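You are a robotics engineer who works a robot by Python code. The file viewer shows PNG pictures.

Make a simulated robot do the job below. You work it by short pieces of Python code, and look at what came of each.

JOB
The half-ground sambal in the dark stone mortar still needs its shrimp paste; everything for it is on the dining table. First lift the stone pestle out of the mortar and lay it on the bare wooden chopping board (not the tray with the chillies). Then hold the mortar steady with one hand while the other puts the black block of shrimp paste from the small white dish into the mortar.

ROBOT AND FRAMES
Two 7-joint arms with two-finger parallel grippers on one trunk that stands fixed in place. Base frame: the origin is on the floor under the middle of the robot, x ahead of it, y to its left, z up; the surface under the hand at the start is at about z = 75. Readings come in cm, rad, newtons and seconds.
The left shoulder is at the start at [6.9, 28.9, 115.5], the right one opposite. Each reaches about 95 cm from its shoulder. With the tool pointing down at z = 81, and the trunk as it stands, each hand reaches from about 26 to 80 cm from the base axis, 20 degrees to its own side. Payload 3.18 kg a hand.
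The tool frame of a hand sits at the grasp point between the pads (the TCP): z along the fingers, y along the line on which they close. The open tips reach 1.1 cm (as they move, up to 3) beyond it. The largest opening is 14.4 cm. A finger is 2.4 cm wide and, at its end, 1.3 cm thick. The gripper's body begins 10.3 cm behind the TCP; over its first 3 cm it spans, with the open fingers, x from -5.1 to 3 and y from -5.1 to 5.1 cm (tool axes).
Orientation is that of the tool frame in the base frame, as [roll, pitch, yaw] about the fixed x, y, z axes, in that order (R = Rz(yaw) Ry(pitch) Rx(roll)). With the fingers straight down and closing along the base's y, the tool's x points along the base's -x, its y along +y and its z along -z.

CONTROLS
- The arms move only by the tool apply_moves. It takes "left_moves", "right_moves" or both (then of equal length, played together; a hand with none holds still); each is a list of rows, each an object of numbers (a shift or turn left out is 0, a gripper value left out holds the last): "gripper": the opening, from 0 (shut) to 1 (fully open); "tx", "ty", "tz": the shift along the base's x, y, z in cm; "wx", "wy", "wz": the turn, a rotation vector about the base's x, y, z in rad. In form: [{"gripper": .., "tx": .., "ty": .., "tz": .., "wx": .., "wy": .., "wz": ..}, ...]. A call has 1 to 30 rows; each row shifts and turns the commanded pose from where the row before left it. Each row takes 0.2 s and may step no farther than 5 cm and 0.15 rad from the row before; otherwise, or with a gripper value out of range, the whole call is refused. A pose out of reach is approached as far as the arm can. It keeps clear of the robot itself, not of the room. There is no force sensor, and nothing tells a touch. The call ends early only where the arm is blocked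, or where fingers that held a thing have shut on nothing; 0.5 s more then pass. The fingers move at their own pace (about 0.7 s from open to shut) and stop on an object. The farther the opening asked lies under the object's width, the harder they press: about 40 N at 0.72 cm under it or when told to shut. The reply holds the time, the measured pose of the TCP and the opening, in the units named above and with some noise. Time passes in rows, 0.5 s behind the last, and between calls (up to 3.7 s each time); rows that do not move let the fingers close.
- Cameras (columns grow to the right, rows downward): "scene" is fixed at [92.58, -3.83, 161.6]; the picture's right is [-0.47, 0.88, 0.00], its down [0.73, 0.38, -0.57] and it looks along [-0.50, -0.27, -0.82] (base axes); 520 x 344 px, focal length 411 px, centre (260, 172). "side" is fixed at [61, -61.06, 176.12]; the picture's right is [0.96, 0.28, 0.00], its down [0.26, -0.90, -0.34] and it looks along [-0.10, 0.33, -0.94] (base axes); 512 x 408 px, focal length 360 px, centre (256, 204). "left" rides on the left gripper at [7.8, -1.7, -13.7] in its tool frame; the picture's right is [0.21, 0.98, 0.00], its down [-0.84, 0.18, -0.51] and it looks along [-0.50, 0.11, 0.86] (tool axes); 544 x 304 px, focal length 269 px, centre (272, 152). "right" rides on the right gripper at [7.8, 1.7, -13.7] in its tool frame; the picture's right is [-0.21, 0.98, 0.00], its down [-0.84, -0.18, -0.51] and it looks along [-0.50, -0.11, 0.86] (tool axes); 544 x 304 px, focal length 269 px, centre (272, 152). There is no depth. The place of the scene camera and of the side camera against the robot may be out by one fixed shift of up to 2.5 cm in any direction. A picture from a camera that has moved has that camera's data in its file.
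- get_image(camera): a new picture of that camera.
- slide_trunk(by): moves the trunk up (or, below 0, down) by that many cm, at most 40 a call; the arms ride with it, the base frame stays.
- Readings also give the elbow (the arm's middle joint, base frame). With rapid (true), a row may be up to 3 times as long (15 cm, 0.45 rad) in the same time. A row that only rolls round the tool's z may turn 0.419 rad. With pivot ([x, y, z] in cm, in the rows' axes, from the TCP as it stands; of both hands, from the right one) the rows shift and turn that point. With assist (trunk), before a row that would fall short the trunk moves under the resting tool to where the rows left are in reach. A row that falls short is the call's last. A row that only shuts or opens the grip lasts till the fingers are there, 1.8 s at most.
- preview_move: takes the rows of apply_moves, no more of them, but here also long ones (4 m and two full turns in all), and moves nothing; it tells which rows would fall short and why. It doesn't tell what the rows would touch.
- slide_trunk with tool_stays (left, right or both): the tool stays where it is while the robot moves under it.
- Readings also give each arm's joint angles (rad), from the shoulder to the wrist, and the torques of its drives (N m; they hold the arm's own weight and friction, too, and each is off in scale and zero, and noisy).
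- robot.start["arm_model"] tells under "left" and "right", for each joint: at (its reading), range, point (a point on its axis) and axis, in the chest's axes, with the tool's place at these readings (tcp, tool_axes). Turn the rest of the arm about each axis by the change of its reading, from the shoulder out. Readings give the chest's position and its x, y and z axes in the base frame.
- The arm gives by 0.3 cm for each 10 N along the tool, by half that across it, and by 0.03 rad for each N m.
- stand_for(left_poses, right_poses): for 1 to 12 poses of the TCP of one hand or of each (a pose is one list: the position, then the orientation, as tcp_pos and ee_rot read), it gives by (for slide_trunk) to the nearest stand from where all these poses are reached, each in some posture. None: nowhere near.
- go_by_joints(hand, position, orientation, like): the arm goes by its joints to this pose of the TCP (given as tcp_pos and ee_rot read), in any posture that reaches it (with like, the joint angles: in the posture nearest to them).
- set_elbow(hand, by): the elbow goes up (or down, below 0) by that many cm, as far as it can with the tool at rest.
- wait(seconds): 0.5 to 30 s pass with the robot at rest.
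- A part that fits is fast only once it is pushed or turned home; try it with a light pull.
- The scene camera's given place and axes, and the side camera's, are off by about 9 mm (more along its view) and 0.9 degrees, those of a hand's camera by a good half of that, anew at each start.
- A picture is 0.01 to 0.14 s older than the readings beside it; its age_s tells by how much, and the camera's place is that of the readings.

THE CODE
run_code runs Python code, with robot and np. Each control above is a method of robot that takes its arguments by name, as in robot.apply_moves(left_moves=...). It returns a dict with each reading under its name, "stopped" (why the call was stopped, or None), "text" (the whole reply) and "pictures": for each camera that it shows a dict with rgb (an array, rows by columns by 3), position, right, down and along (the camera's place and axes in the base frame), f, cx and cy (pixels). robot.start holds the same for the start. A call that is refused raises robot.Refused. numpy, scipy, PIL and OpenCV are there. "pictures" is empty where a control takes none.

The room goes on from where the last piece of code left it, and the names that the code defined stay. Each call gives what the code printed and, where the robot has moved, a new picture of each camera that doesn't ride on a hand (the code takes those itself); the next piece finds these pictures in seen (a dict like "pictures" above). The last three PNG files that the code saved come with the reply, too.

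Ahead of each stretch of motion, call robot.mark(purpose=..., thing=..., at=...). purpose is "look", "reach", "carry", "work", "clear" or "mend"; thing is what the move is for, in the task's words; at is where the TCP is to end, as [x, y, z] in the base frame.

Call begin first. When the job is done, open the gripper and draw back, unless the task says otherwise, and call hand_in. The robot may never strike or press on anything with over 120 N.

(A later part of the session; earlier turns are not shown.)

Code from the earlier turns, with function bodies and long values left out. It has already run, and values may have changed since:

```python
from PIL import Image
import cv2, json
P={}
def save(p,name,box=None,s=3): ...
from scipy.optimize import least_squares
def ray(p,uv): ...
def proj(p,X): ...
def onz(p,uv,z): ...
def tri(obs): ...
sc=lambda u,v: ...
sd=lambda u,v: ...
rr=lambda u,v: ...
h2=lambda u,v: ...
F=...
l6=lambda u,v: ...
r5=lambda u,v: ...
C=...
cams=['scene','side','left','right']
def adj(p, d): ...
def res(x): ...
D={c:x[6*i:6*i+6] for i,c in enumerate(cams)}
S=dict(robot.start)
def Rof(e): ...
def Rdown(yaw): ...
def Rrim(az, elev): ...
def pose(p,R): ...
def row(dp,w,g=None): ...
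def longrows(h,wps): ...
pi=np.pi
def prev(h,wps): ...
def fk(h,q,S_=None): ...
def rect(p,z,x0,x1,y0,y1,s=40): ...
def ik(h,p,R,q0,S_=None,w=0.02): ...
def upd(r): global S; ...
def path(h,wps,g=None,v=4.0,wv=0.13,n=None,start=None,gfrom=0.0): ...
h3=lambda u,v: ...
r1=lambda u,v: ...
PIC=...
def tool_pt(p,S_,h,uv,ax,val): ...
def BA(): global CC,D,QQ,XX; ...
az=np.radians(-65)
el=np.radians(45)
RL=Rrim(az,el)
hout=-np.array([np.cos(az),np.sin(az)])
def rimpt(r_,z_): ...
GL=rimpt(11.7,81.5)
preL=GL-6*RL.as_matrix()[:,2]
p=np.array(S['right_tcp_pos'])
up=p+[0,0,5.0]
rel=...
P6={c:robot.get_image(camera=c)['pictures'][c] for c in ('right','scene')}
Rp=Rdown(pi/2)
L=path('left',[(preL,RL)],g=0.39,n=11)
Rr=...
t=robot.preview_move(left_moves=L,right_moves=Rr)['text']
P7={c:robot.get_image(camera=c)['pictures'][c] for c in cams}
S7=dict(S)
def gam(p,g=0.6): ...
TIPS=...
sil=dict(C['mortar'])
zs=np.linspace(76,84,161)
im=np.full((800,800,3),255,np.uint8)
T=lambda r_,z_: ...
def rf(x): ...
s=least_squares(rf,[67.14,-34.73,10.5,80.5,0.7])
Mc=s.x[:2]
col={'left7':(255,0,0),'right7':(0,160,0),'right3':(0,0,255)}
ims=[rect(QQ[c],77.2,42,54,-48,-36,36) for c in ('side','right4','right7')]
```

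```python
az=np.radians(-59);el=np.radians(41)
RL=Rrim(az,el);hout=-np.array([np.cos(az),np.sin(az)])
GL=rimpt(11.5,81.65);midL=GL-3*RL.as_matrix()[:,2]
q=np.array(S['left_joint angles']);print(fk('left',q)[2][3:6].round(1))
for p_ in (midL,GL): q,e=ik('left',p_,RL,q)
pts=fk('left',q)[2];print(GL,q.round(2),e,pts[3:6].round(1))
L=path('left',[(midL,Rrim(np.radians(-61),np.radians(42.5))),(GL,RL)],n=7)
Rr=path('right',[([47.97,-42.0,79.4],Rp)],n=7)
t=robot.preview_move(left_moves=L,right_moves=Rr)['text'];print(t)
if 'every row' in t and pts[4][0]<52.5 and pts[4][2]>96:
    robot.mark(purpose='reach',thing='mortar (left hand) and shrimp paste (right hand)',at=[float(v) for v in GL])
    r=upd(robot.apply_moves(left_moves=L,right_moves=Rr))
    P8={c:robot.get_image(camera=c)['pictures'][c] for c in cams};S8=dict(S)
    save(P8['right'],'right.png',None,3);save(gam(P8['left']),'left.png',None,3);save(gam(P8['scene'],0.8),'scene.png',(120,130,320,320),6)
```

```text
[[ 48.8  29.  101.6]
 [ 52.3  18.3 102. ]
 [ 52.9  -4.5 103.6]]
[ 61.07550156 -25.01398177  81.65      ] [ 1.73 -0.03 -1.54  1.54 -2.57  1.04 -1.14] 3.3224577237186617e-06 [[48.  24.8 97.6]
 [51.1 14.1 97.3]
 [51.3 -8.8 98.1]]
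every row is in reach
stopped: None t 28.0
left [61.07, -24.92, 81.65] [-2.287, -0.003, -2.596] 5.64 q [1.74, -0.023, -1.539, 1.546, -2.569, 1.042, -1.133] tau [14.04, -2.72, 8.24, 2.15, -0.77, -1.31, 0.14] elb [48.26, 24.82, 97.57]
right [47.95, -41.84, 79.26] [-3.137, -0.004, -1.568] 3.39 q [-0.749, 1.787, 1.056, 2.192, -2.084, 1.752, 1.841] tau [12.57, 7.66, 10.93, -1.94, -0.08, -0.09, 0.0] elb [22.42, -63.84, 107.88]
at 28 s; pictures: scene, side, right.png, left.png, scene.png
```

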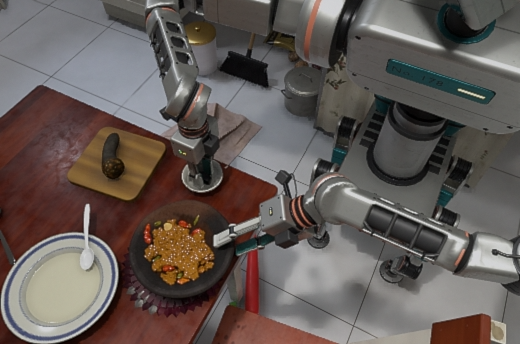

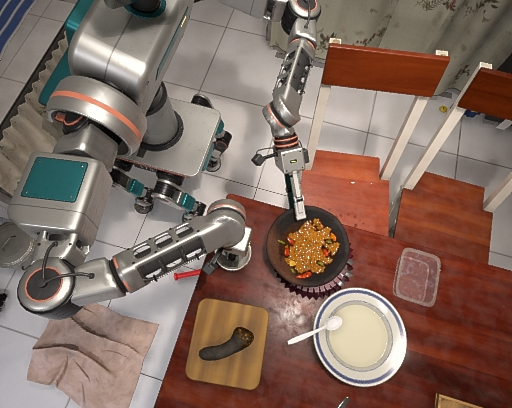

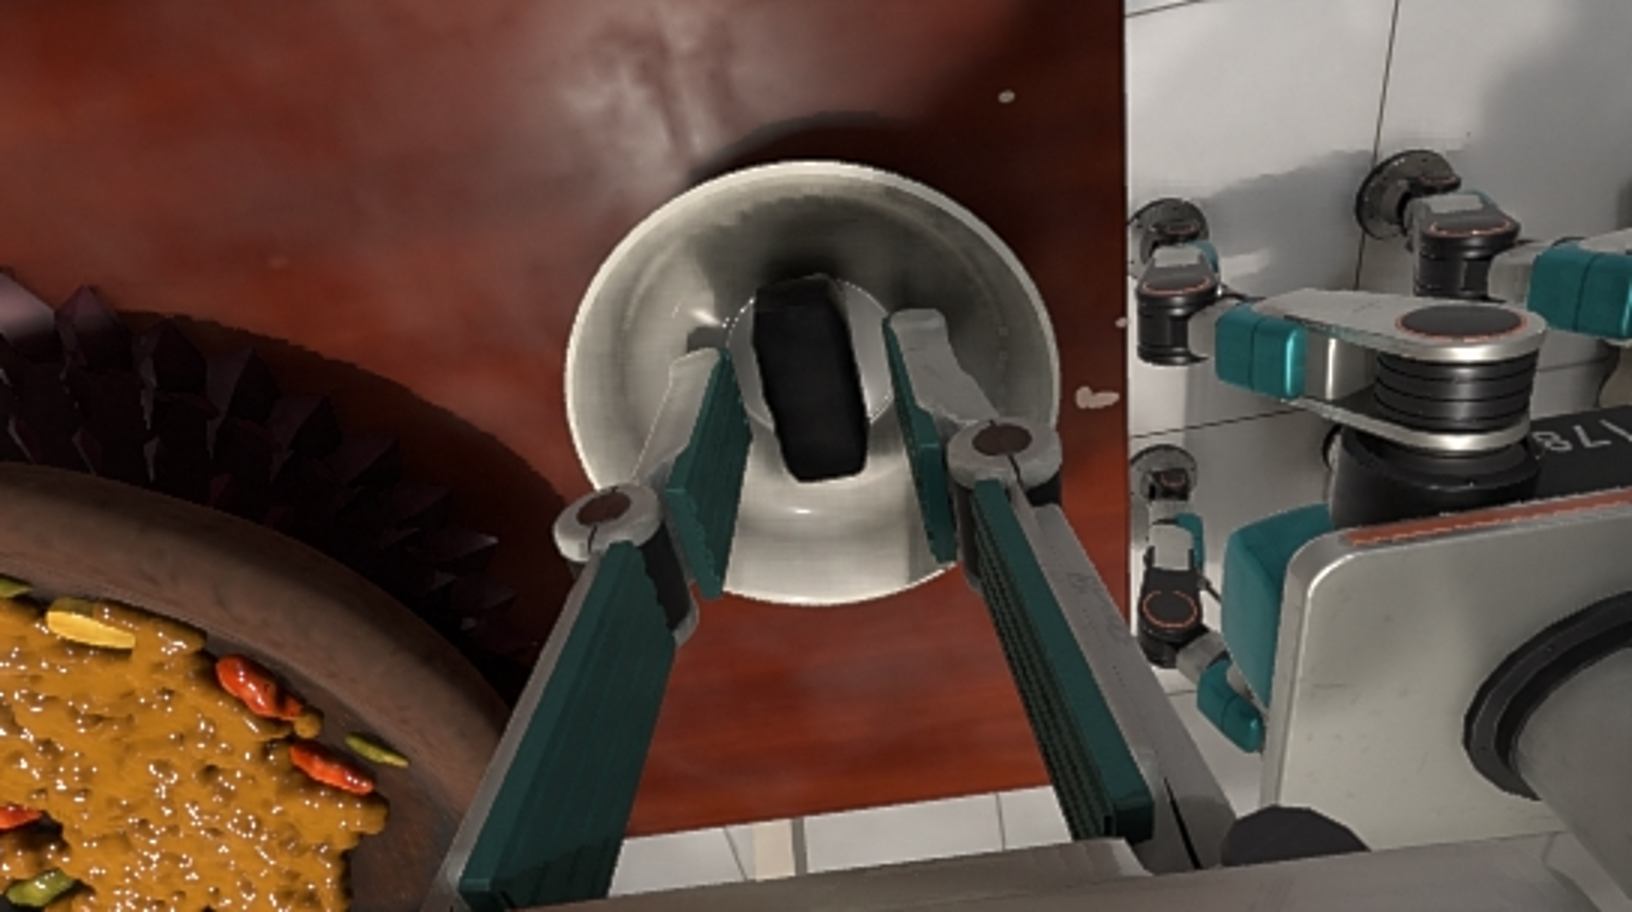

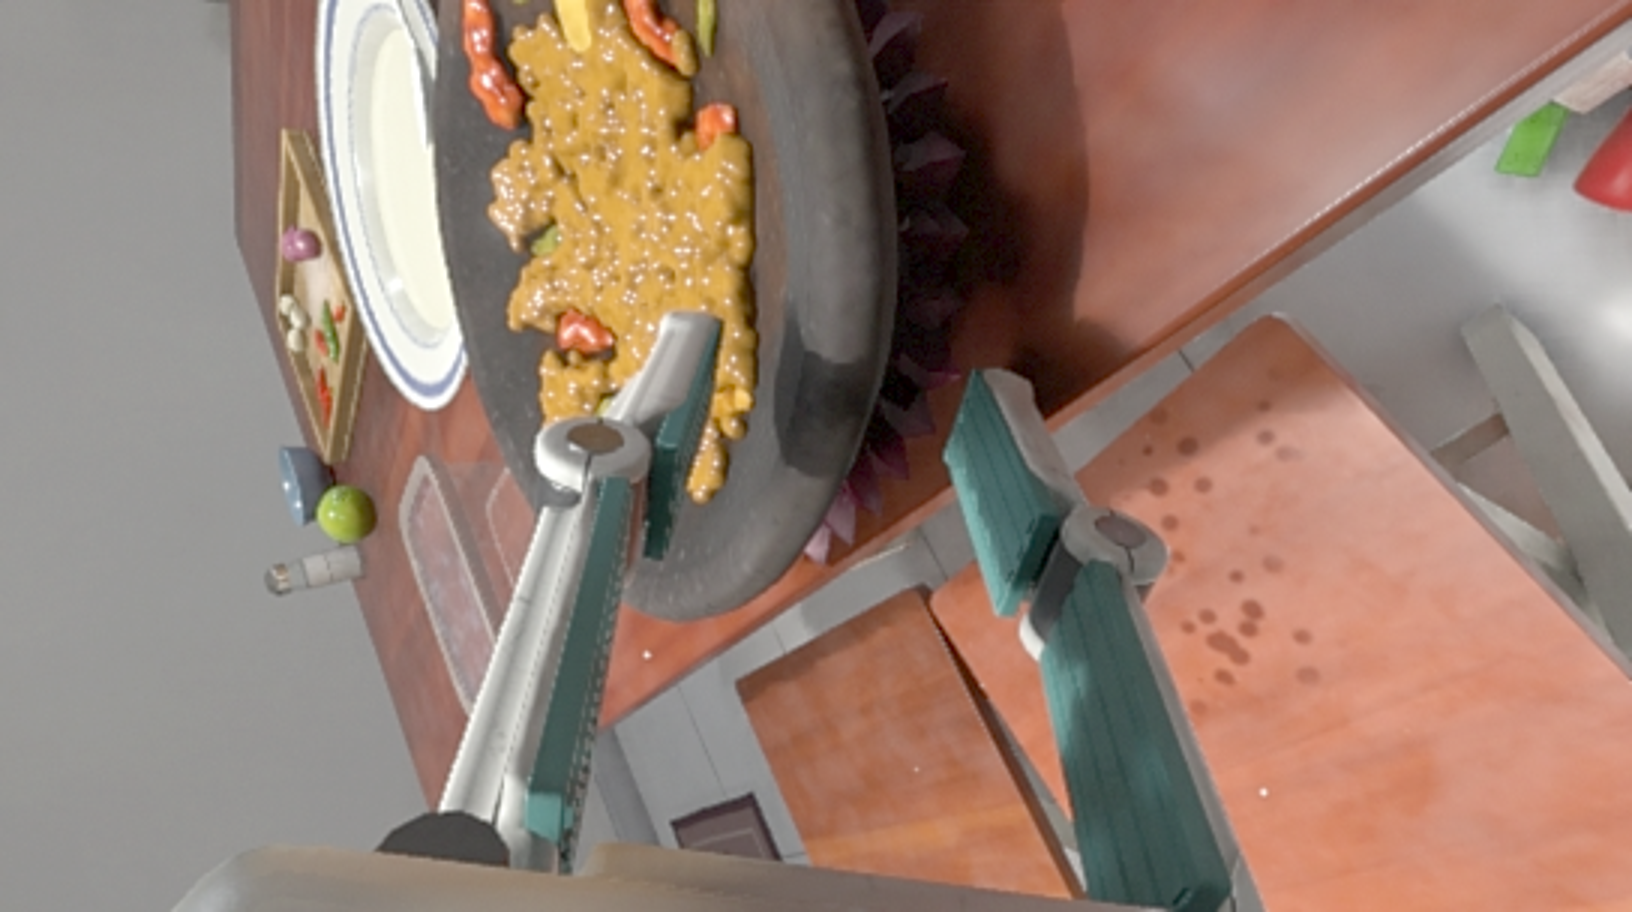

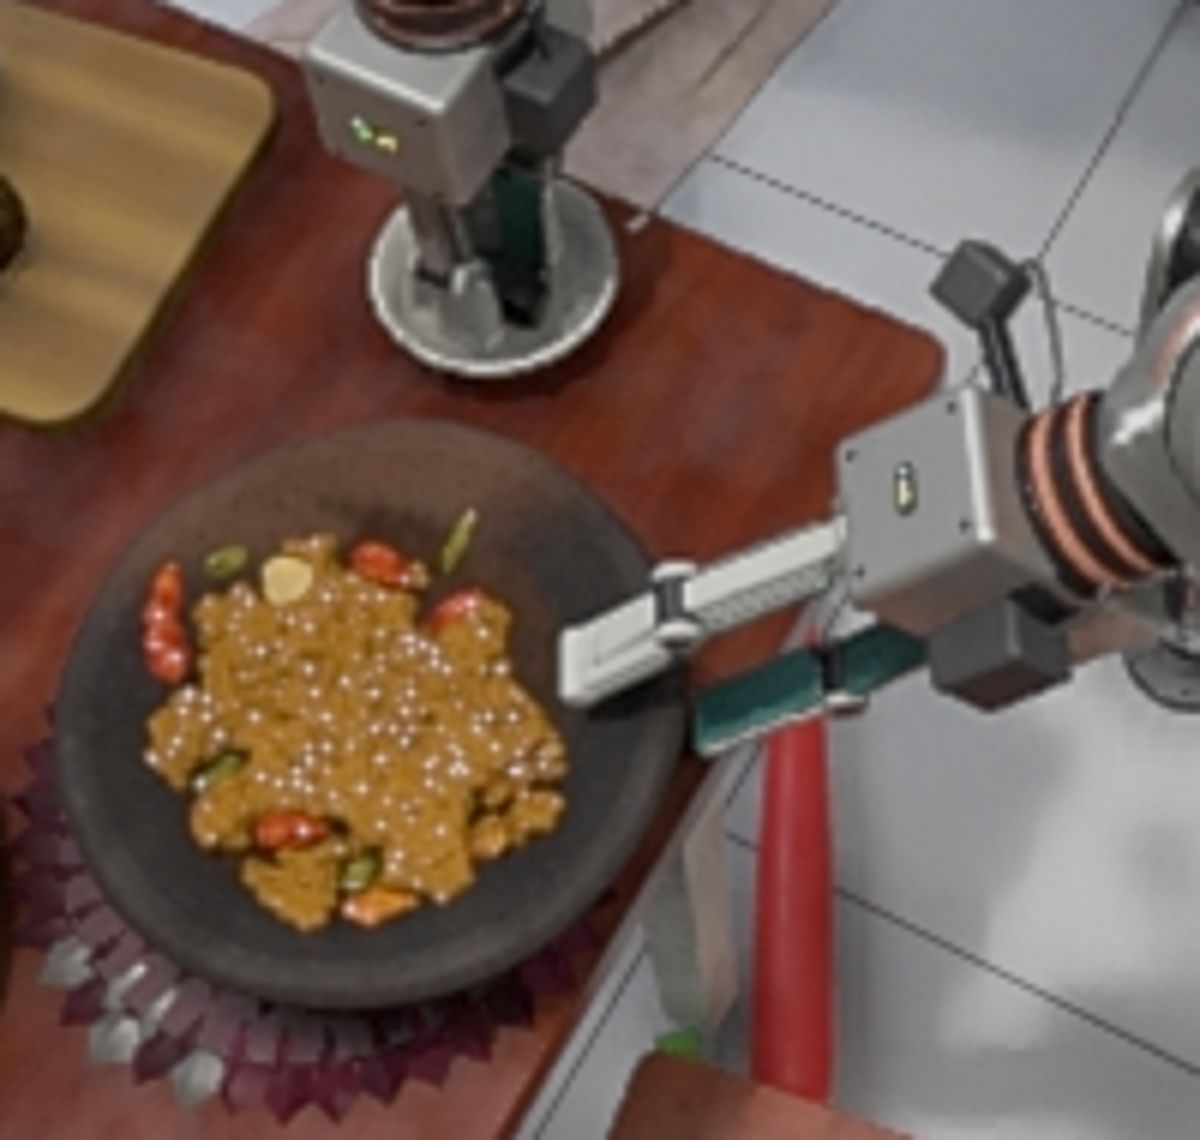

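```python
q8=adj(P8['left'],D['left'])
for uv in ((880,385),(866,430),(852,470),(795,400),(785,440)):print(uv,tool_pt(q8,S8,'left',h3(*uv),2,1.2))
robot.mark(purpose='work',thing='mortar (hold it steady)',at=[float(v) for v in GL])
r=upd(robot.apply_moves(left_moves=[{'gripper':g} for g in (0.28,0.19,0.14,0.11,0.085)]))
P9={c:robot.get_image(camera=c)['pictures'][c] for c in ('left','scene')};S9=dict(S)
save(gam(P9['left']),'left.png',None,3);save(gam(P9['scene'],0.8),'scene.png',(120,130,320,320),6)
```

```text
(880, 385) [0.95 0.52 1.2 ]
(866, 430) [-0.13  0.49  1.2 ]
(852, 470) [-1.16  0.42  1.2 ]
(795, 400) [ 0.26 -1.12  1.2 ]
(785, 440) [-0.72 -1.15  1.2 ]
stopped: None t 29.8
left [61.18, -24.94, 81.74] [-2.276, -0.001, -2.601] 2.12 q [1.735, -0.021, -1.538, 1.55, -2.58, 1.033, -1.129] tau [13.28, -1.12, 6.54, 2.56, -0.05, 0.1, 0.12] elb [48.19, 24.83, 97.6]
right [47.94, -41.84, 79.24] [-3.137, -0.004, -1.57] 3.39 q [-0.749, 1.787, 1.056, 2.192, -2.084, 1.751, 1.841] tau [13.7, 7.19, 10.95, -1.23, -0.05, -0.06, -0.03] elb [22.42, -63.84, 107.88]
at 31 s; pictures: scene, side, left.png, scene.png
```

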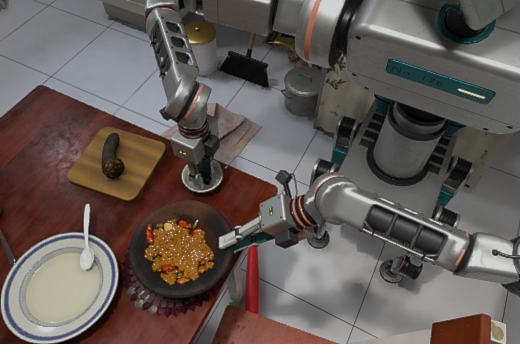

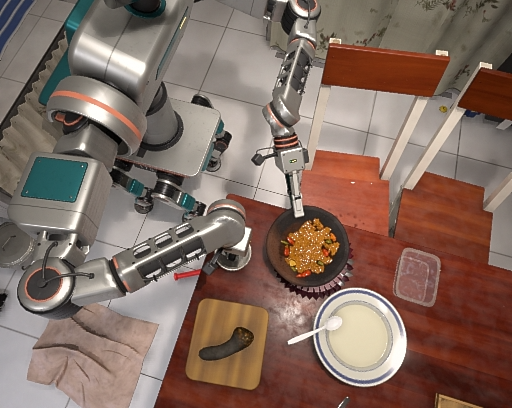

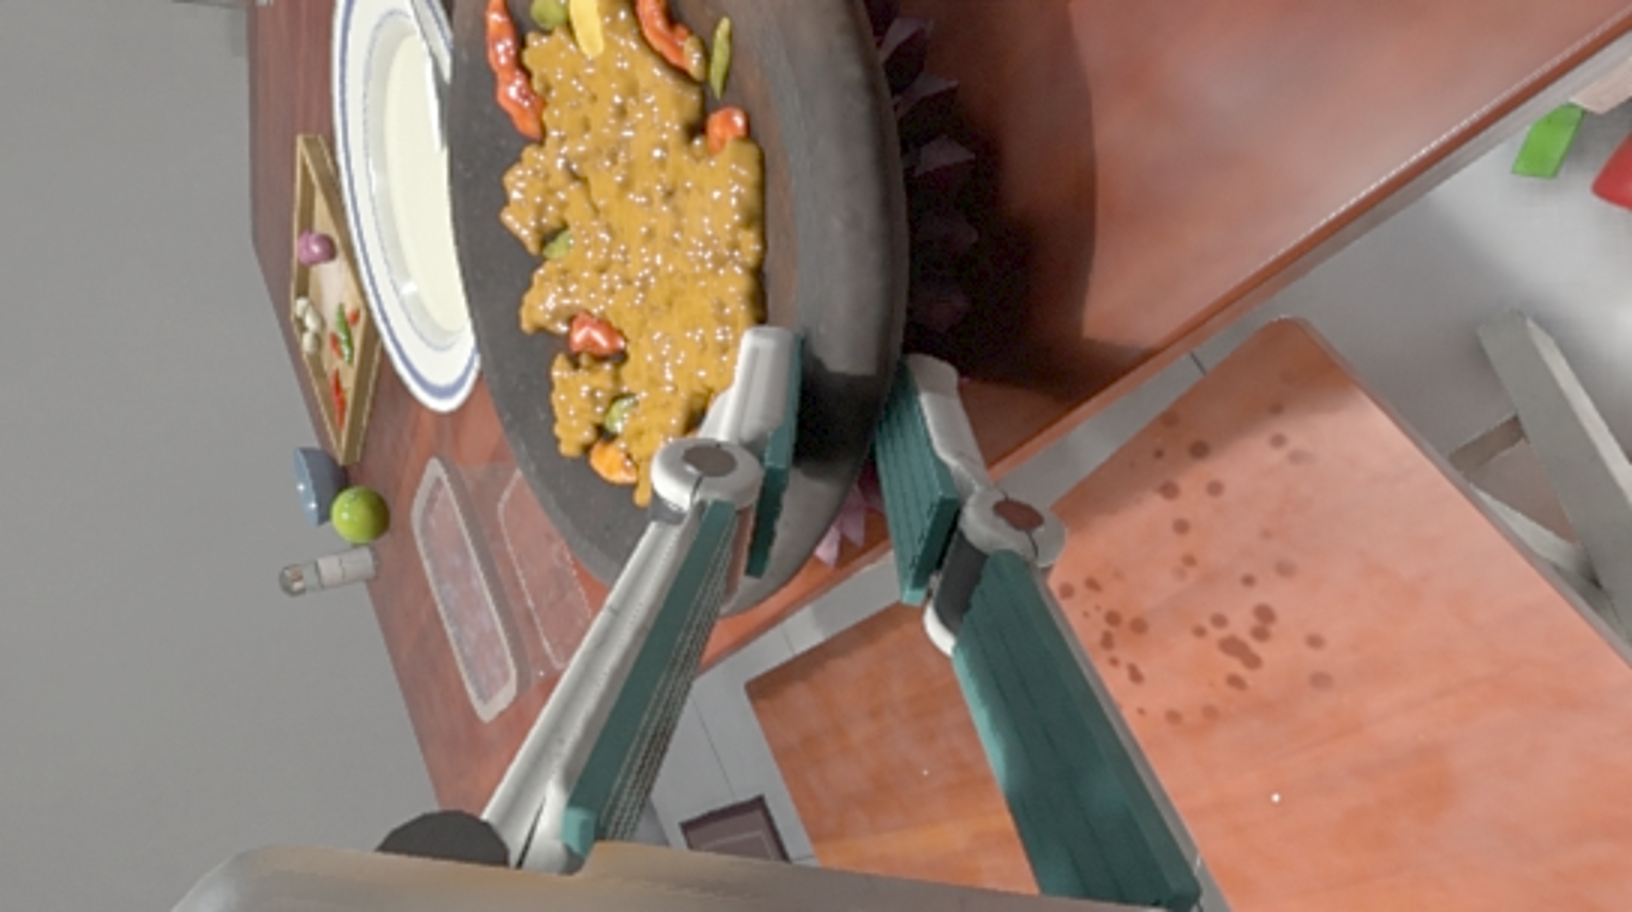

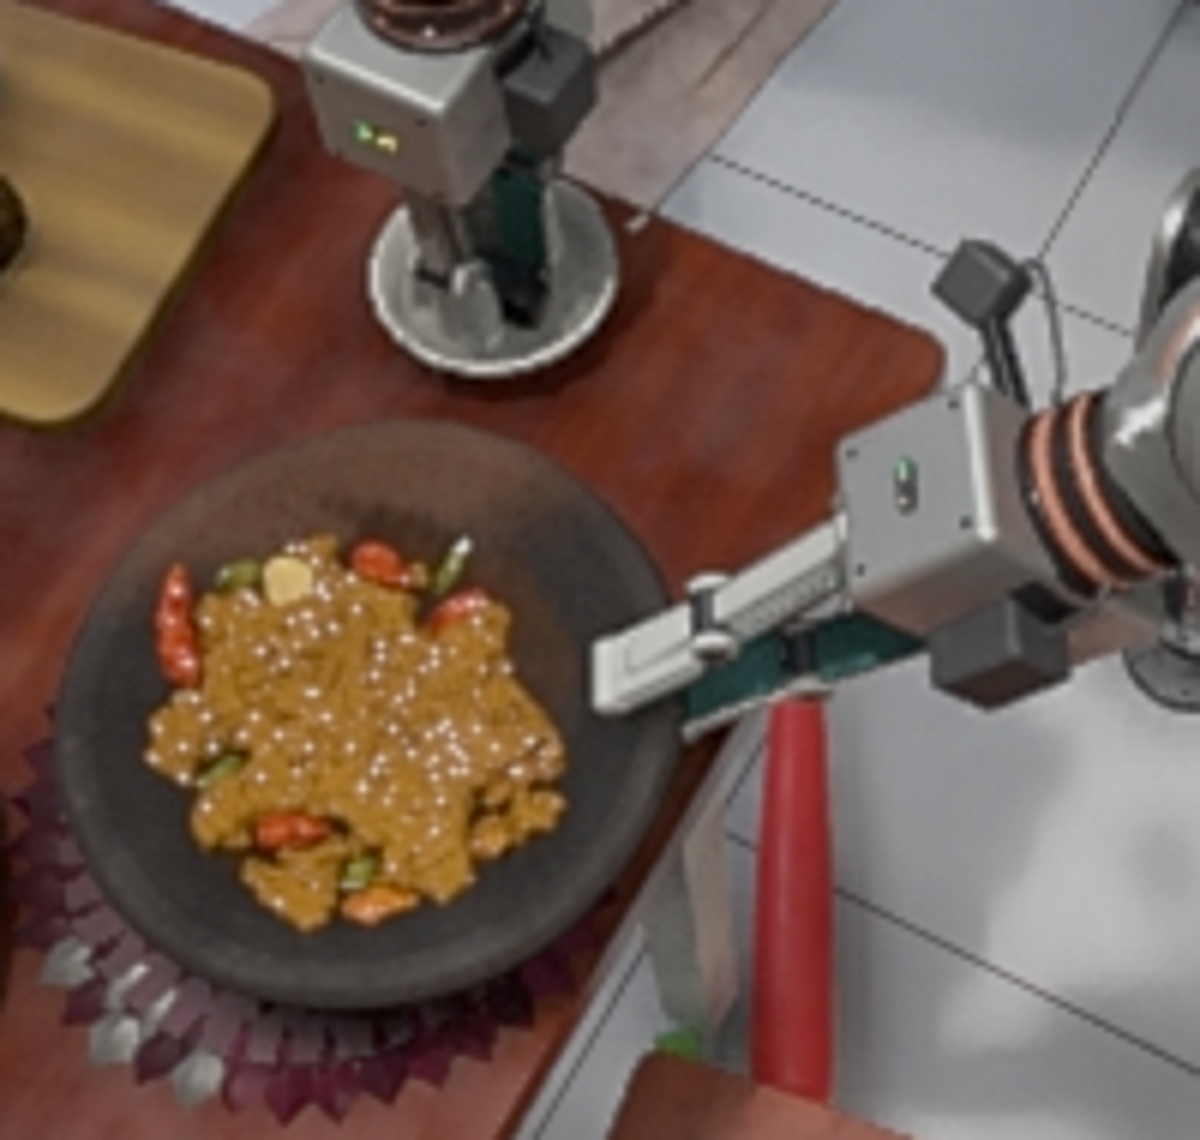

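```python
robot.mark(purpose='reach',thing='block of shrimp paste',at=[47.95,-41.85,79.3])
r=upd(robot.apply_moves(right_moves=[{'gripper':0.16},{'gripper':0.10}]))
Rm=Rdown(pi/2+0.15)
rows=path('right',[([48.1,-41.8,84.3],Rp),([53,-40.5,87.3],Rdown(pi/2+0.04)),([64.5,-36.6,87.0],Rdown(pi/2+0.13)),([67.2,-35.3,84.0],Rm)],v=3.2)
t=robot.preview_move(right_moves=rows)['text'];print(len(rows),t)
if S['right_opening']>1.55 and 'every row' in t:
    robot.mark(purpose='carry',thing='block of shrimp paste',at=[67.2,-35.3,82.5])
    r=upd(robot.apply_moves(right_moves=rows))
P10={c:robot.get_image(camera=c)['pictures'][c] for c in cams};S10=dict(S)
save(gam(P10['right'],0.8),'right.png',None,3);save(gam(P10['left']),'left.png',None,3)
```

```text
stopped: None t 32.1
left [61.16, -24.92, 81.75] [-2.276, -0.001, -2.601] 2.12 q [1.735, -0.021, -1.538, 1.55, -2.58, 1.033, -1.129] tau [13.25, -1.26, 6.85, 2.03, -0.32, -0.14, 0.1] elb [47.91, 24.81, 97.69]
right [47.99, -41.8, 79.27] [-3.136, -0.001, -1.562] 2.14 q [-0.749, 1.789, 1.056, 2.19, -2.082, 1.751, 1.834] tau [13.05, 7.52, 10.75, -2.13, 0.04, -0.1, 0.08] elb [22.79, -63.93, 108.08]
11 every row is in reach
stopped: None t 35.2
left [61.14, -24.9, 81.74] [-2.276, -0.001, -2.601] 2.12 q [1.719, -0.021, -1.524, 1.55, -2.592, 1.047, -1.145] tau [12.17, -1.71, 6.03, 1.88, 0.06, 0.22, 0.05] elb [47.63, 25.07, 97.05]
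right [67.23, -35.35, 84.05] [3.141, 0.003, -1.423] 2.05 q [-0.88, 2.335, 1.197, 1.508, -1.874, 1.744, 1.532] tau [24.0, 4.17, 12.13, -2.93, -0.16, -0.07, 0.09] elb [38.56, -53.37, 112.76]
at 36 s; pictures: scene, side, right.png, left.png
```

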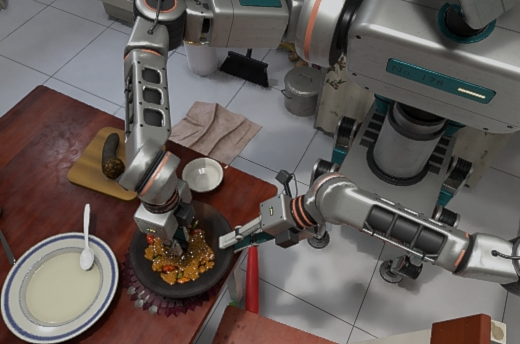

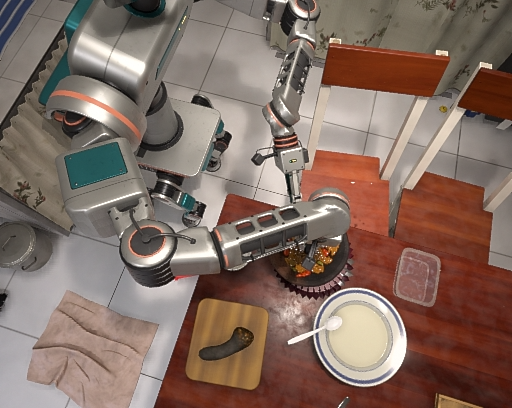

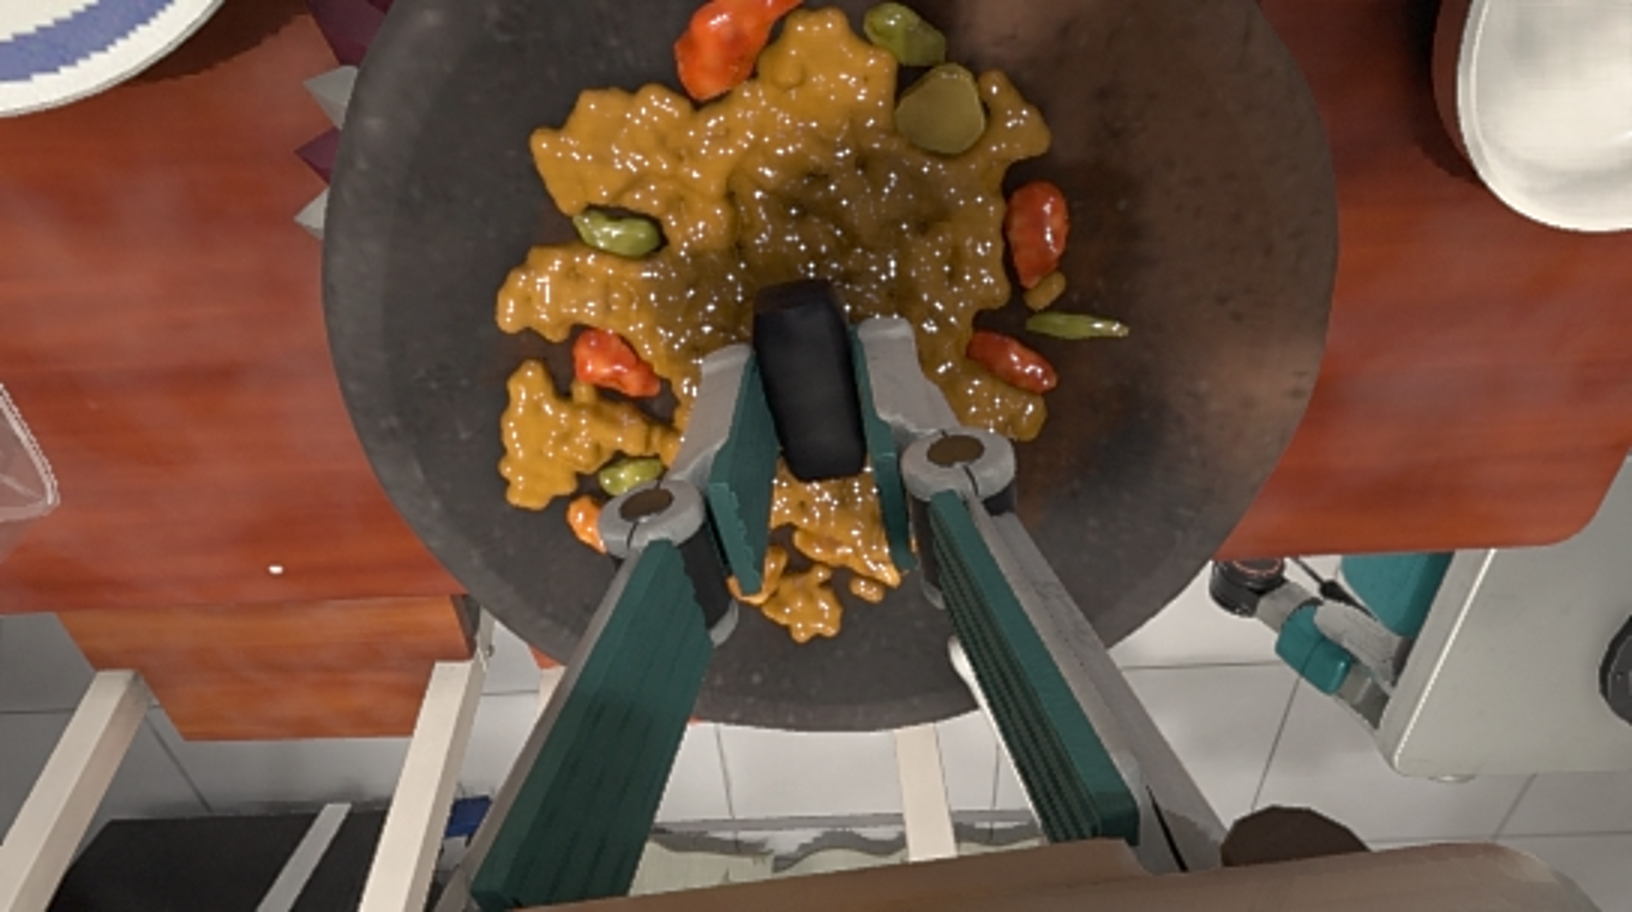

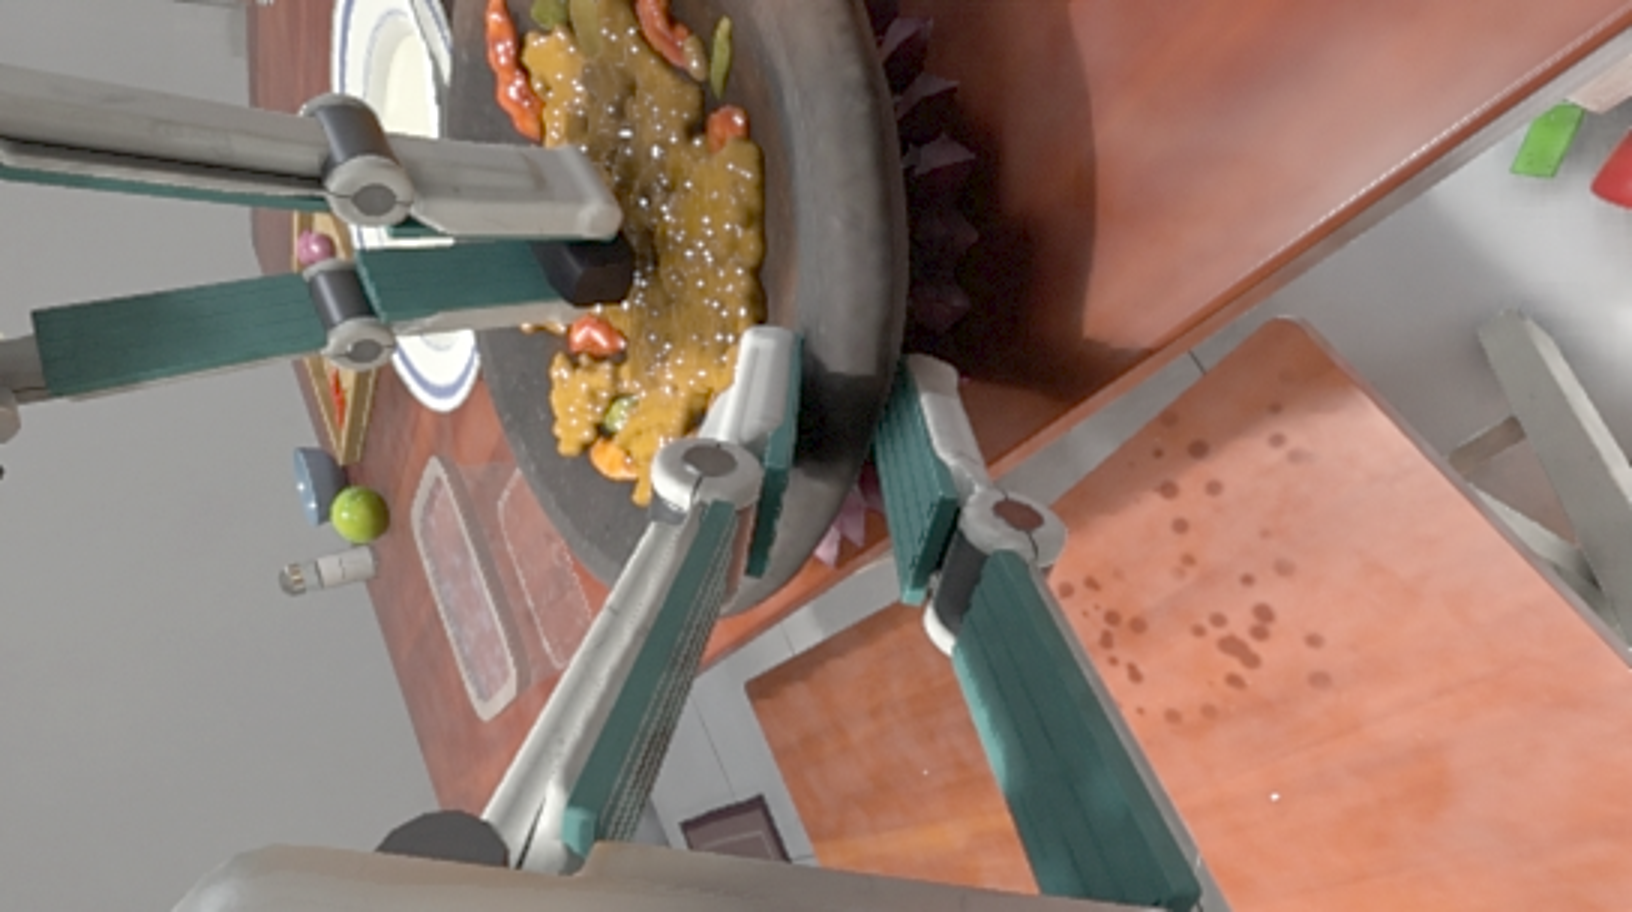

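```python
ql=adj(P10['left'],D['left']);qr=adj(P10['right'],D['right'])
print('block bottom in tool',tool_pt(ql,S10,'right',h3(634,262),0,-1.9),tool_pt(ql,S10,'right',h3(625,298),0,-1.9))
print('sambal edge',tri([(ql,h3(628,335)),(qr,h3(668,385))]),tri([(ql,h3(706,150)),(qr,h3(966,345))]))
robot.mark(purpose='carry',thing='block of shrimp paste',at=[67.2,-35.3,82.55])
r=upd(robot.apply_moves(right_moves=path('right',[([67.2,-35.3,82.55],Rm)],v=0.8)))
P11={c:robot.get_image(camera=c)['pictures'][c] for c in ('left','right')}
save(gam(P11['right'],0.8),'right.png',None,2);save(gam(P11['left']),'left.png',(100,0,340,200),5)
```

```text
block bottom in tool [-1.9   0.83  3.03] [-1.9  -0.57  3.17]
sambal edge (array([ 71.008976  , -34.41409217,  79.00888335]), [array([ 0.5, -1.2]), array([-1.1,  1.4])]) (array([ 63.32092226, -35.17720559,  79.16399345]), [array([ 0.2, -1.4]), array([-1.1,  1. ])])
stopped: None t 38.2
left [61.15, -24.98, 81.8] [-2.276, -0.001, -2.601] 2.12 q [1.717, -0.021, -1.524, 1.55, -2.592, 1.045, -1.145] tau [12.38, -1.53, 6.12, 2.24, 0.07, 0.16, 0.13] elb [47.63, 25.07, 97.05]
right [67.2, -35.35, 82.7] [3.141, 0.003, -1.423] 2.05 q [-0.904, 2.335, 1.192, 1.51, -1.874, 1.71, 1.552] tau [22.9, 4.6, 10.5, -3.16, -0.01, -0.14, 0.01] elb [39.01, -52.91, 111.98]
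at 39 s; pictures: scene, side, right.png, left.png
```

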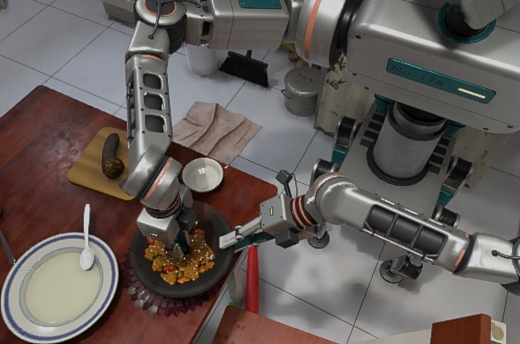

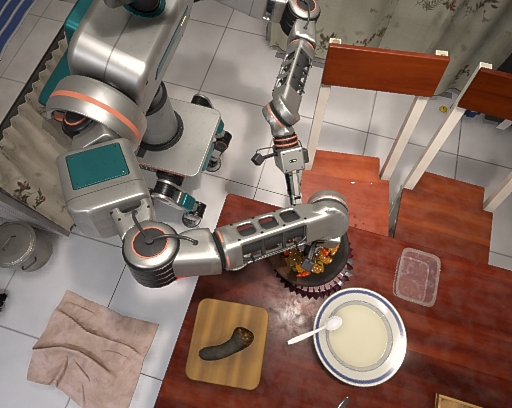

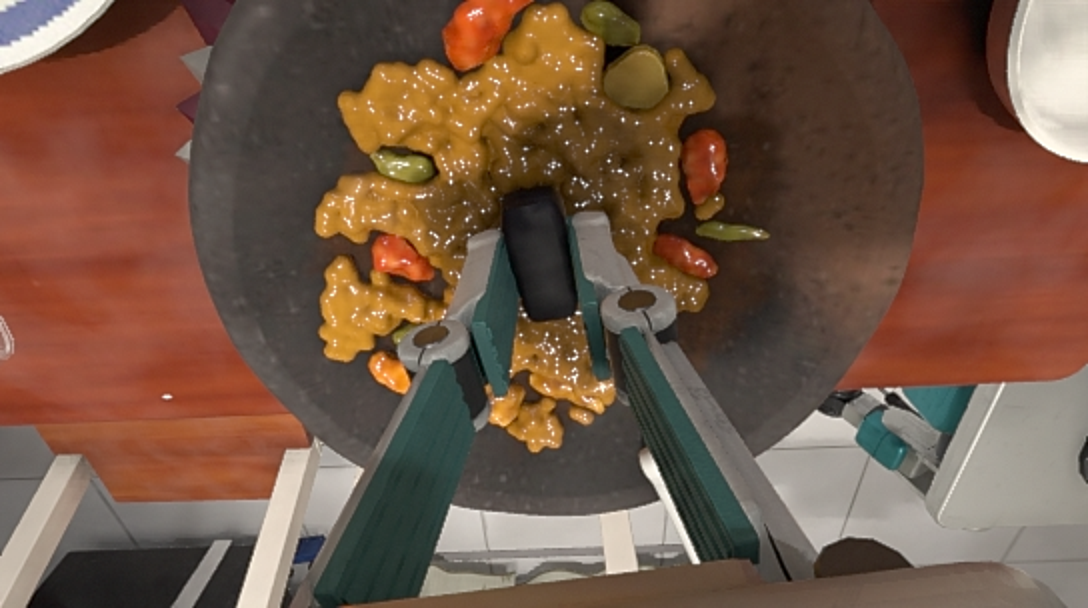

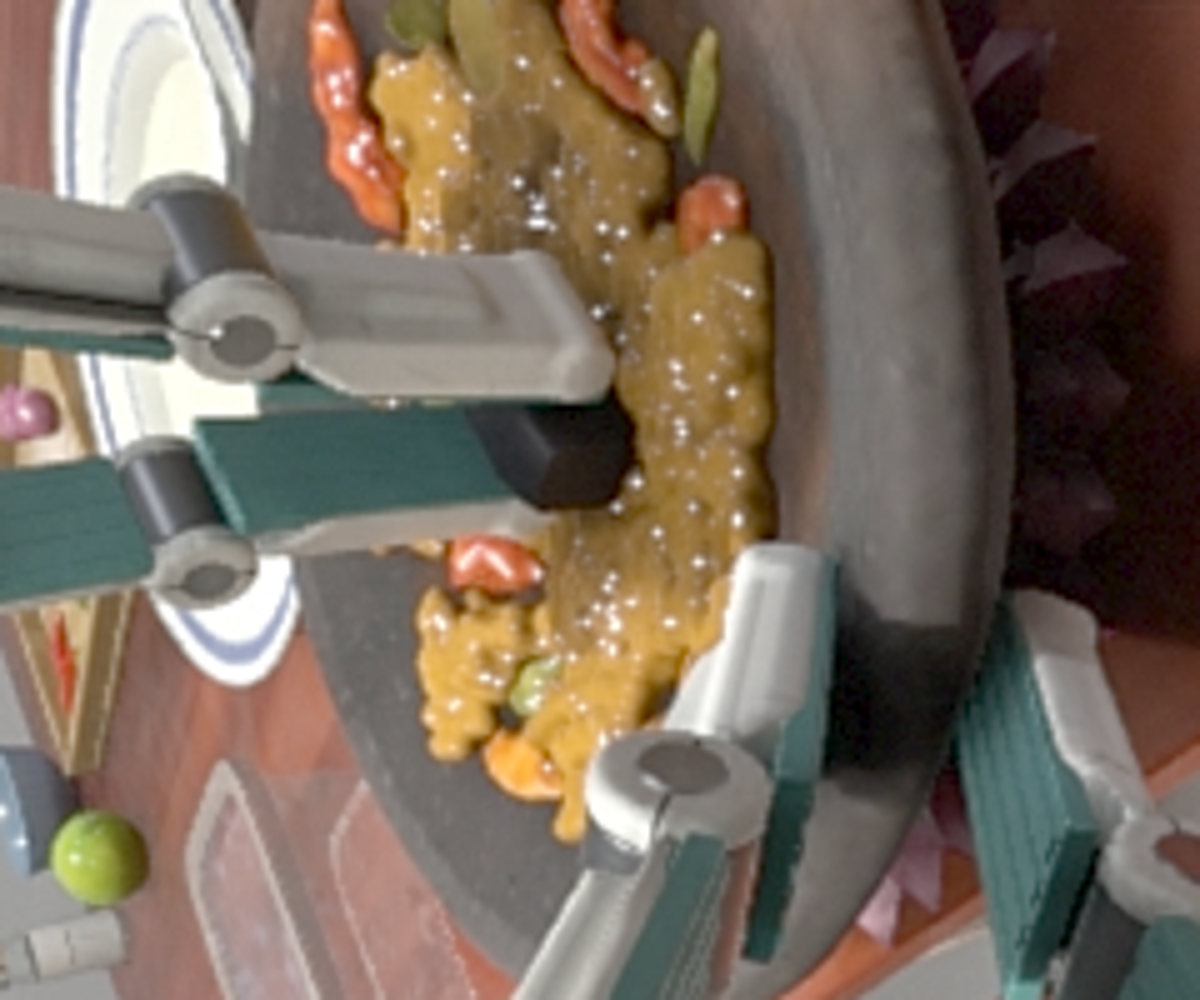

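```python
robot.mark(purpose='carry',thing='block of shrimp paste',at=[67.2,-35.35,82.35])
r=upd(robot.apply_moves(right_moves=[row([0,0,-0.35],[0,0,0])]))
back=path('right',[([67.1,-35.5,87.5],Rm),([63,-40,93.5],Rm),([55,-48,98],Rm)],v=3.5)
rows=[{'gripper':0.19},{'gripper':0.27},{'gripper':0.30}]+back
for k in rows[6:]:k['gripper']=1.0
t=robot.preview_move(right_moves=rows)['text'];print(t);assert 'every row' in t
robot.mark(purpose='clear',thing='block of shrimp paste',at=[55,-48,98])
r=upd(robot.apply_moves(right_moves=rows))
P12={c:robot.get_image(camera=c)['pictures'][c] for c in ('left','scene')}
save(gam(P12['left']),'left.png',(100,0,340,200),4);save(gam(P12['scene'],0.8),'scene.png',(120,130,320,320),5)
```

```text
stopped: None t 39.9
left [61.14, -24.98, 81.8] [-2.276, -0.001, -2.601] 2.12 q [1.717, -0.021, -1.524, 1.55, -2.592, 1.047, -1.145] tau [12.4, -1.5, 6.35, 2.07, 0.03, 0.04, 0.1] elb [47.63, 25.07, 97.05]
right [67.3, -35.35, 82.37] [-3.14, 0.003, -1.421] 2.05 q [-0.908, 2.335, 1.19, 1.513, -1.874, 1.703, 1.555] tau [21.92, 3.85, 10.48, -2.8, -0.03, -0.2, -0.03] elb [38.99, -52.98, 111.71]
every row is in reach
stopped: None t 44.1
left [61.13, -24.96, 81.8] [-2.276, -0.001, -2.601] 2.12 q [1.719, -0.021, -1.524, 1.552, -2.592, 1.047, -1.147] tau [12.55, -1.74, 6.22, 2.16, 0.04, -0.01, 0.15] elb [47.63, 25.07, 97.05]
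right [54.86, -48.0, 97.78] [3.141, -0.003, -1.422] 14.39 q [-0.38, 1.962, 1.03, 1.744, -2.012, 2.18, 1.169] tau [15.89, 12.11, 10.98, -4.21, -0.13, 0.06, -0.03] elb [24.63, -61.42, 115.97]
at 45 s; pictures: scene, side, left.png, scene.png
```

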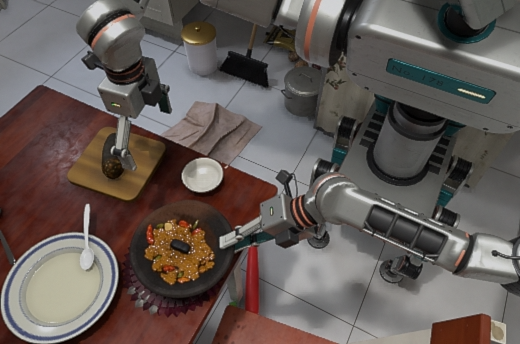

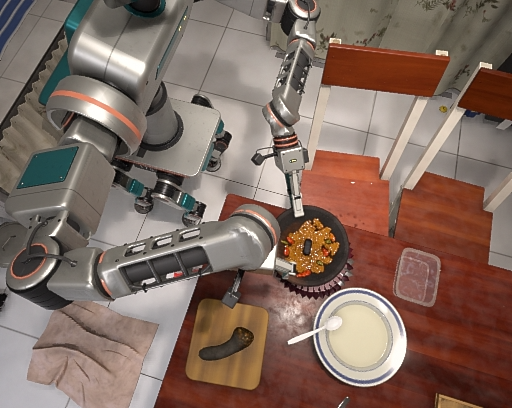

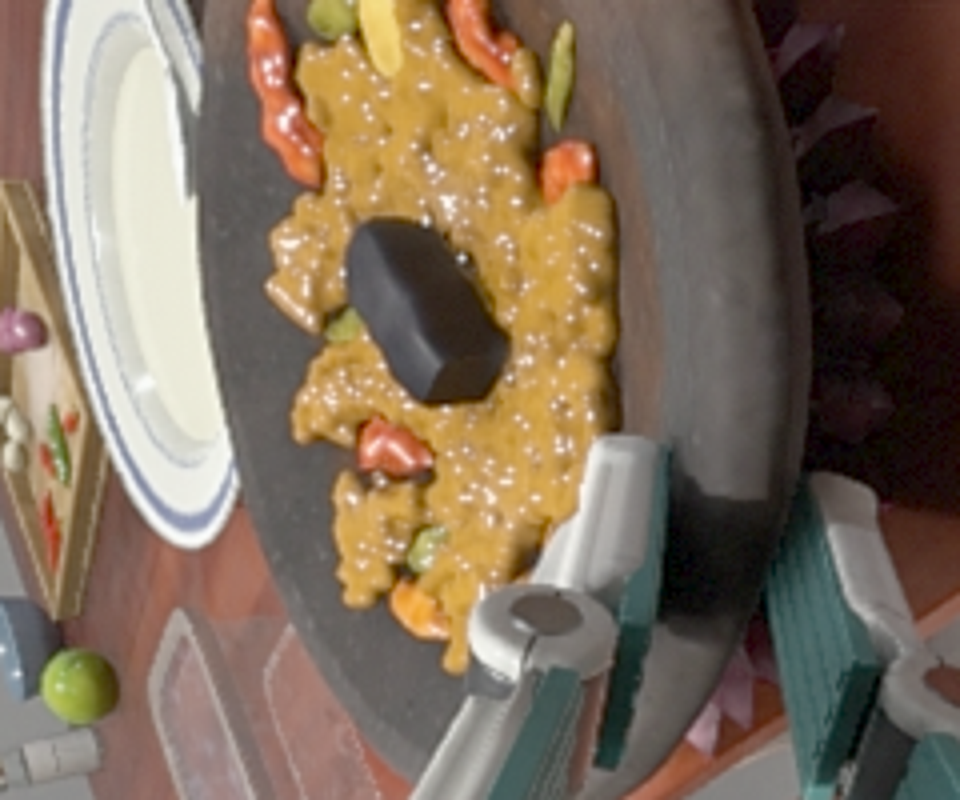

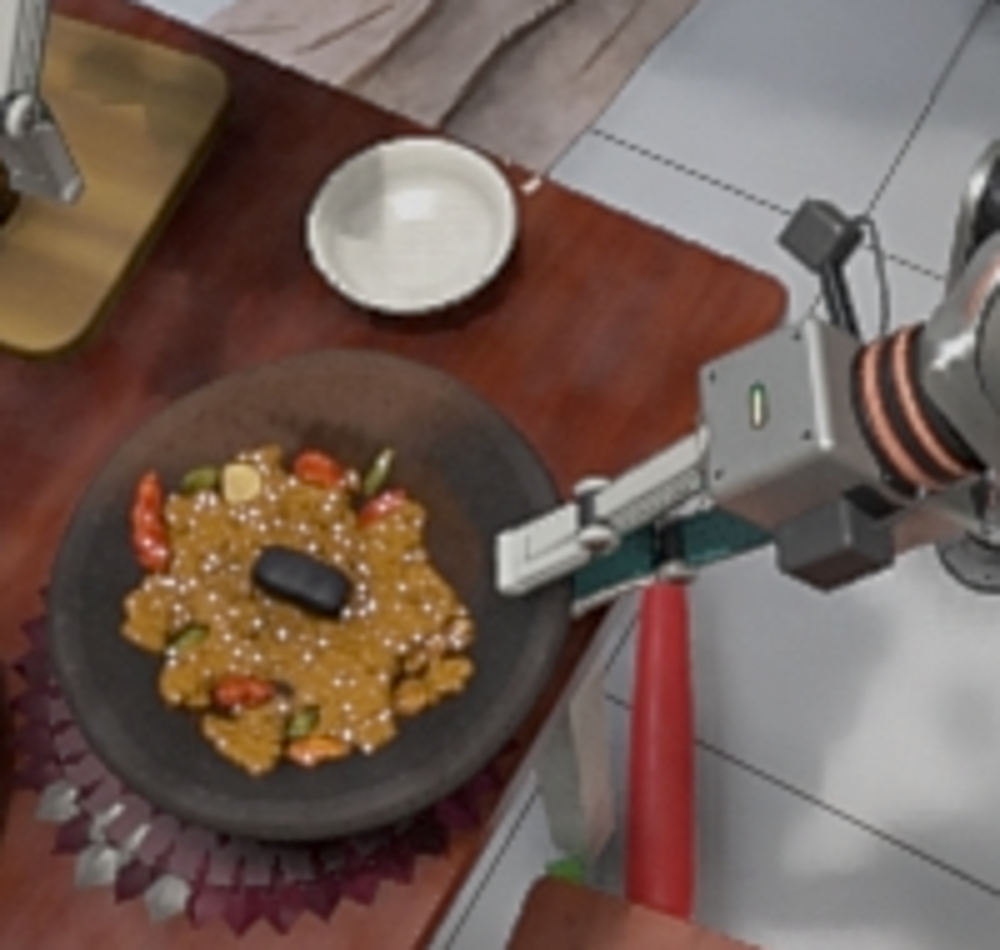

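```python
p=np.array(S['left_tcp_pos']);Rl=Rof(S['left_ee_rot']);z=Rl.as_matrix()[:,2]
back=path('left',[(p-4*z,Rl),([51,-17.5,95],Rl)],v=3.0)
rows=[{'gripper':0.18},{'gripper':0.3},{'gripper':0.39}]+back
for k in rows[6:]:k['gripper']=1.0
q=np.array(S['left_joint angles'])
for p_ in (p-4*z,[55,-20,90],[51,-17.5,95]):
    q,e=ik('left',p_,Rl,q);print(fk('left',q)[2][3:5].round(1).tolist())
t=robot.preview_move(left_moves=rows)['text'];print(t);assert 'every row' in t
robot.mark(purpose='clear',thing='mortar',at=[51,-17.5,95])
r=upd(robot.apply_moves(left_moves=rows))
P13={c:robot.get_image(camera=c)['pictures'][c] for c in cams}
a=np.hstack([P['side']['rgb'][20:408,170:512],P13['side']['rgb'][20:408,170:512]]);save({'rgb':a},'side.png',None,2)
a=np.hstack([P['scene']['rgb'][90:344,0:290],P13['scene']['rgb'][90:344,0:290]]);save({'rgb':a},'scene.png',None,3)
```

```text
[[48.5, 27.7, 98.7], [51.0, 16.8, 99.0]]
[[48.9, 29.7, 102.5], [49.8, 18.6, 103.6]]
[[48.9, 31.4, 106.2], [48.4, 20.3, 108.0]]
every row is in reach
stopped: None t 53.1
left [51.01, -17.28, 94.82] [-2.282, 0.0, -2.597] 14.35 q [1.967, 0.155, -1.412, 2.044, -2.546, 1.375, -0.988] tau [12.86, 0.86, 8.12, 0.61, -0.86, -1.05, 0.1] elb [48.8, 31.26, 106.4]
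right [54.88, -47.96, 97.79] [3.139, -0.003, -1.422] 14.39 q [-0.38, 1.963, 1.03, 1.744, -2.012, 2.182, 1.168] tau [15.96, 11.77, 10.67, -3.14, -0.15, 0.04, -0.1] elb [24.63, -61.42, 115.97]
at 54 s; pictures: scene, side, side.png, scene.png
```

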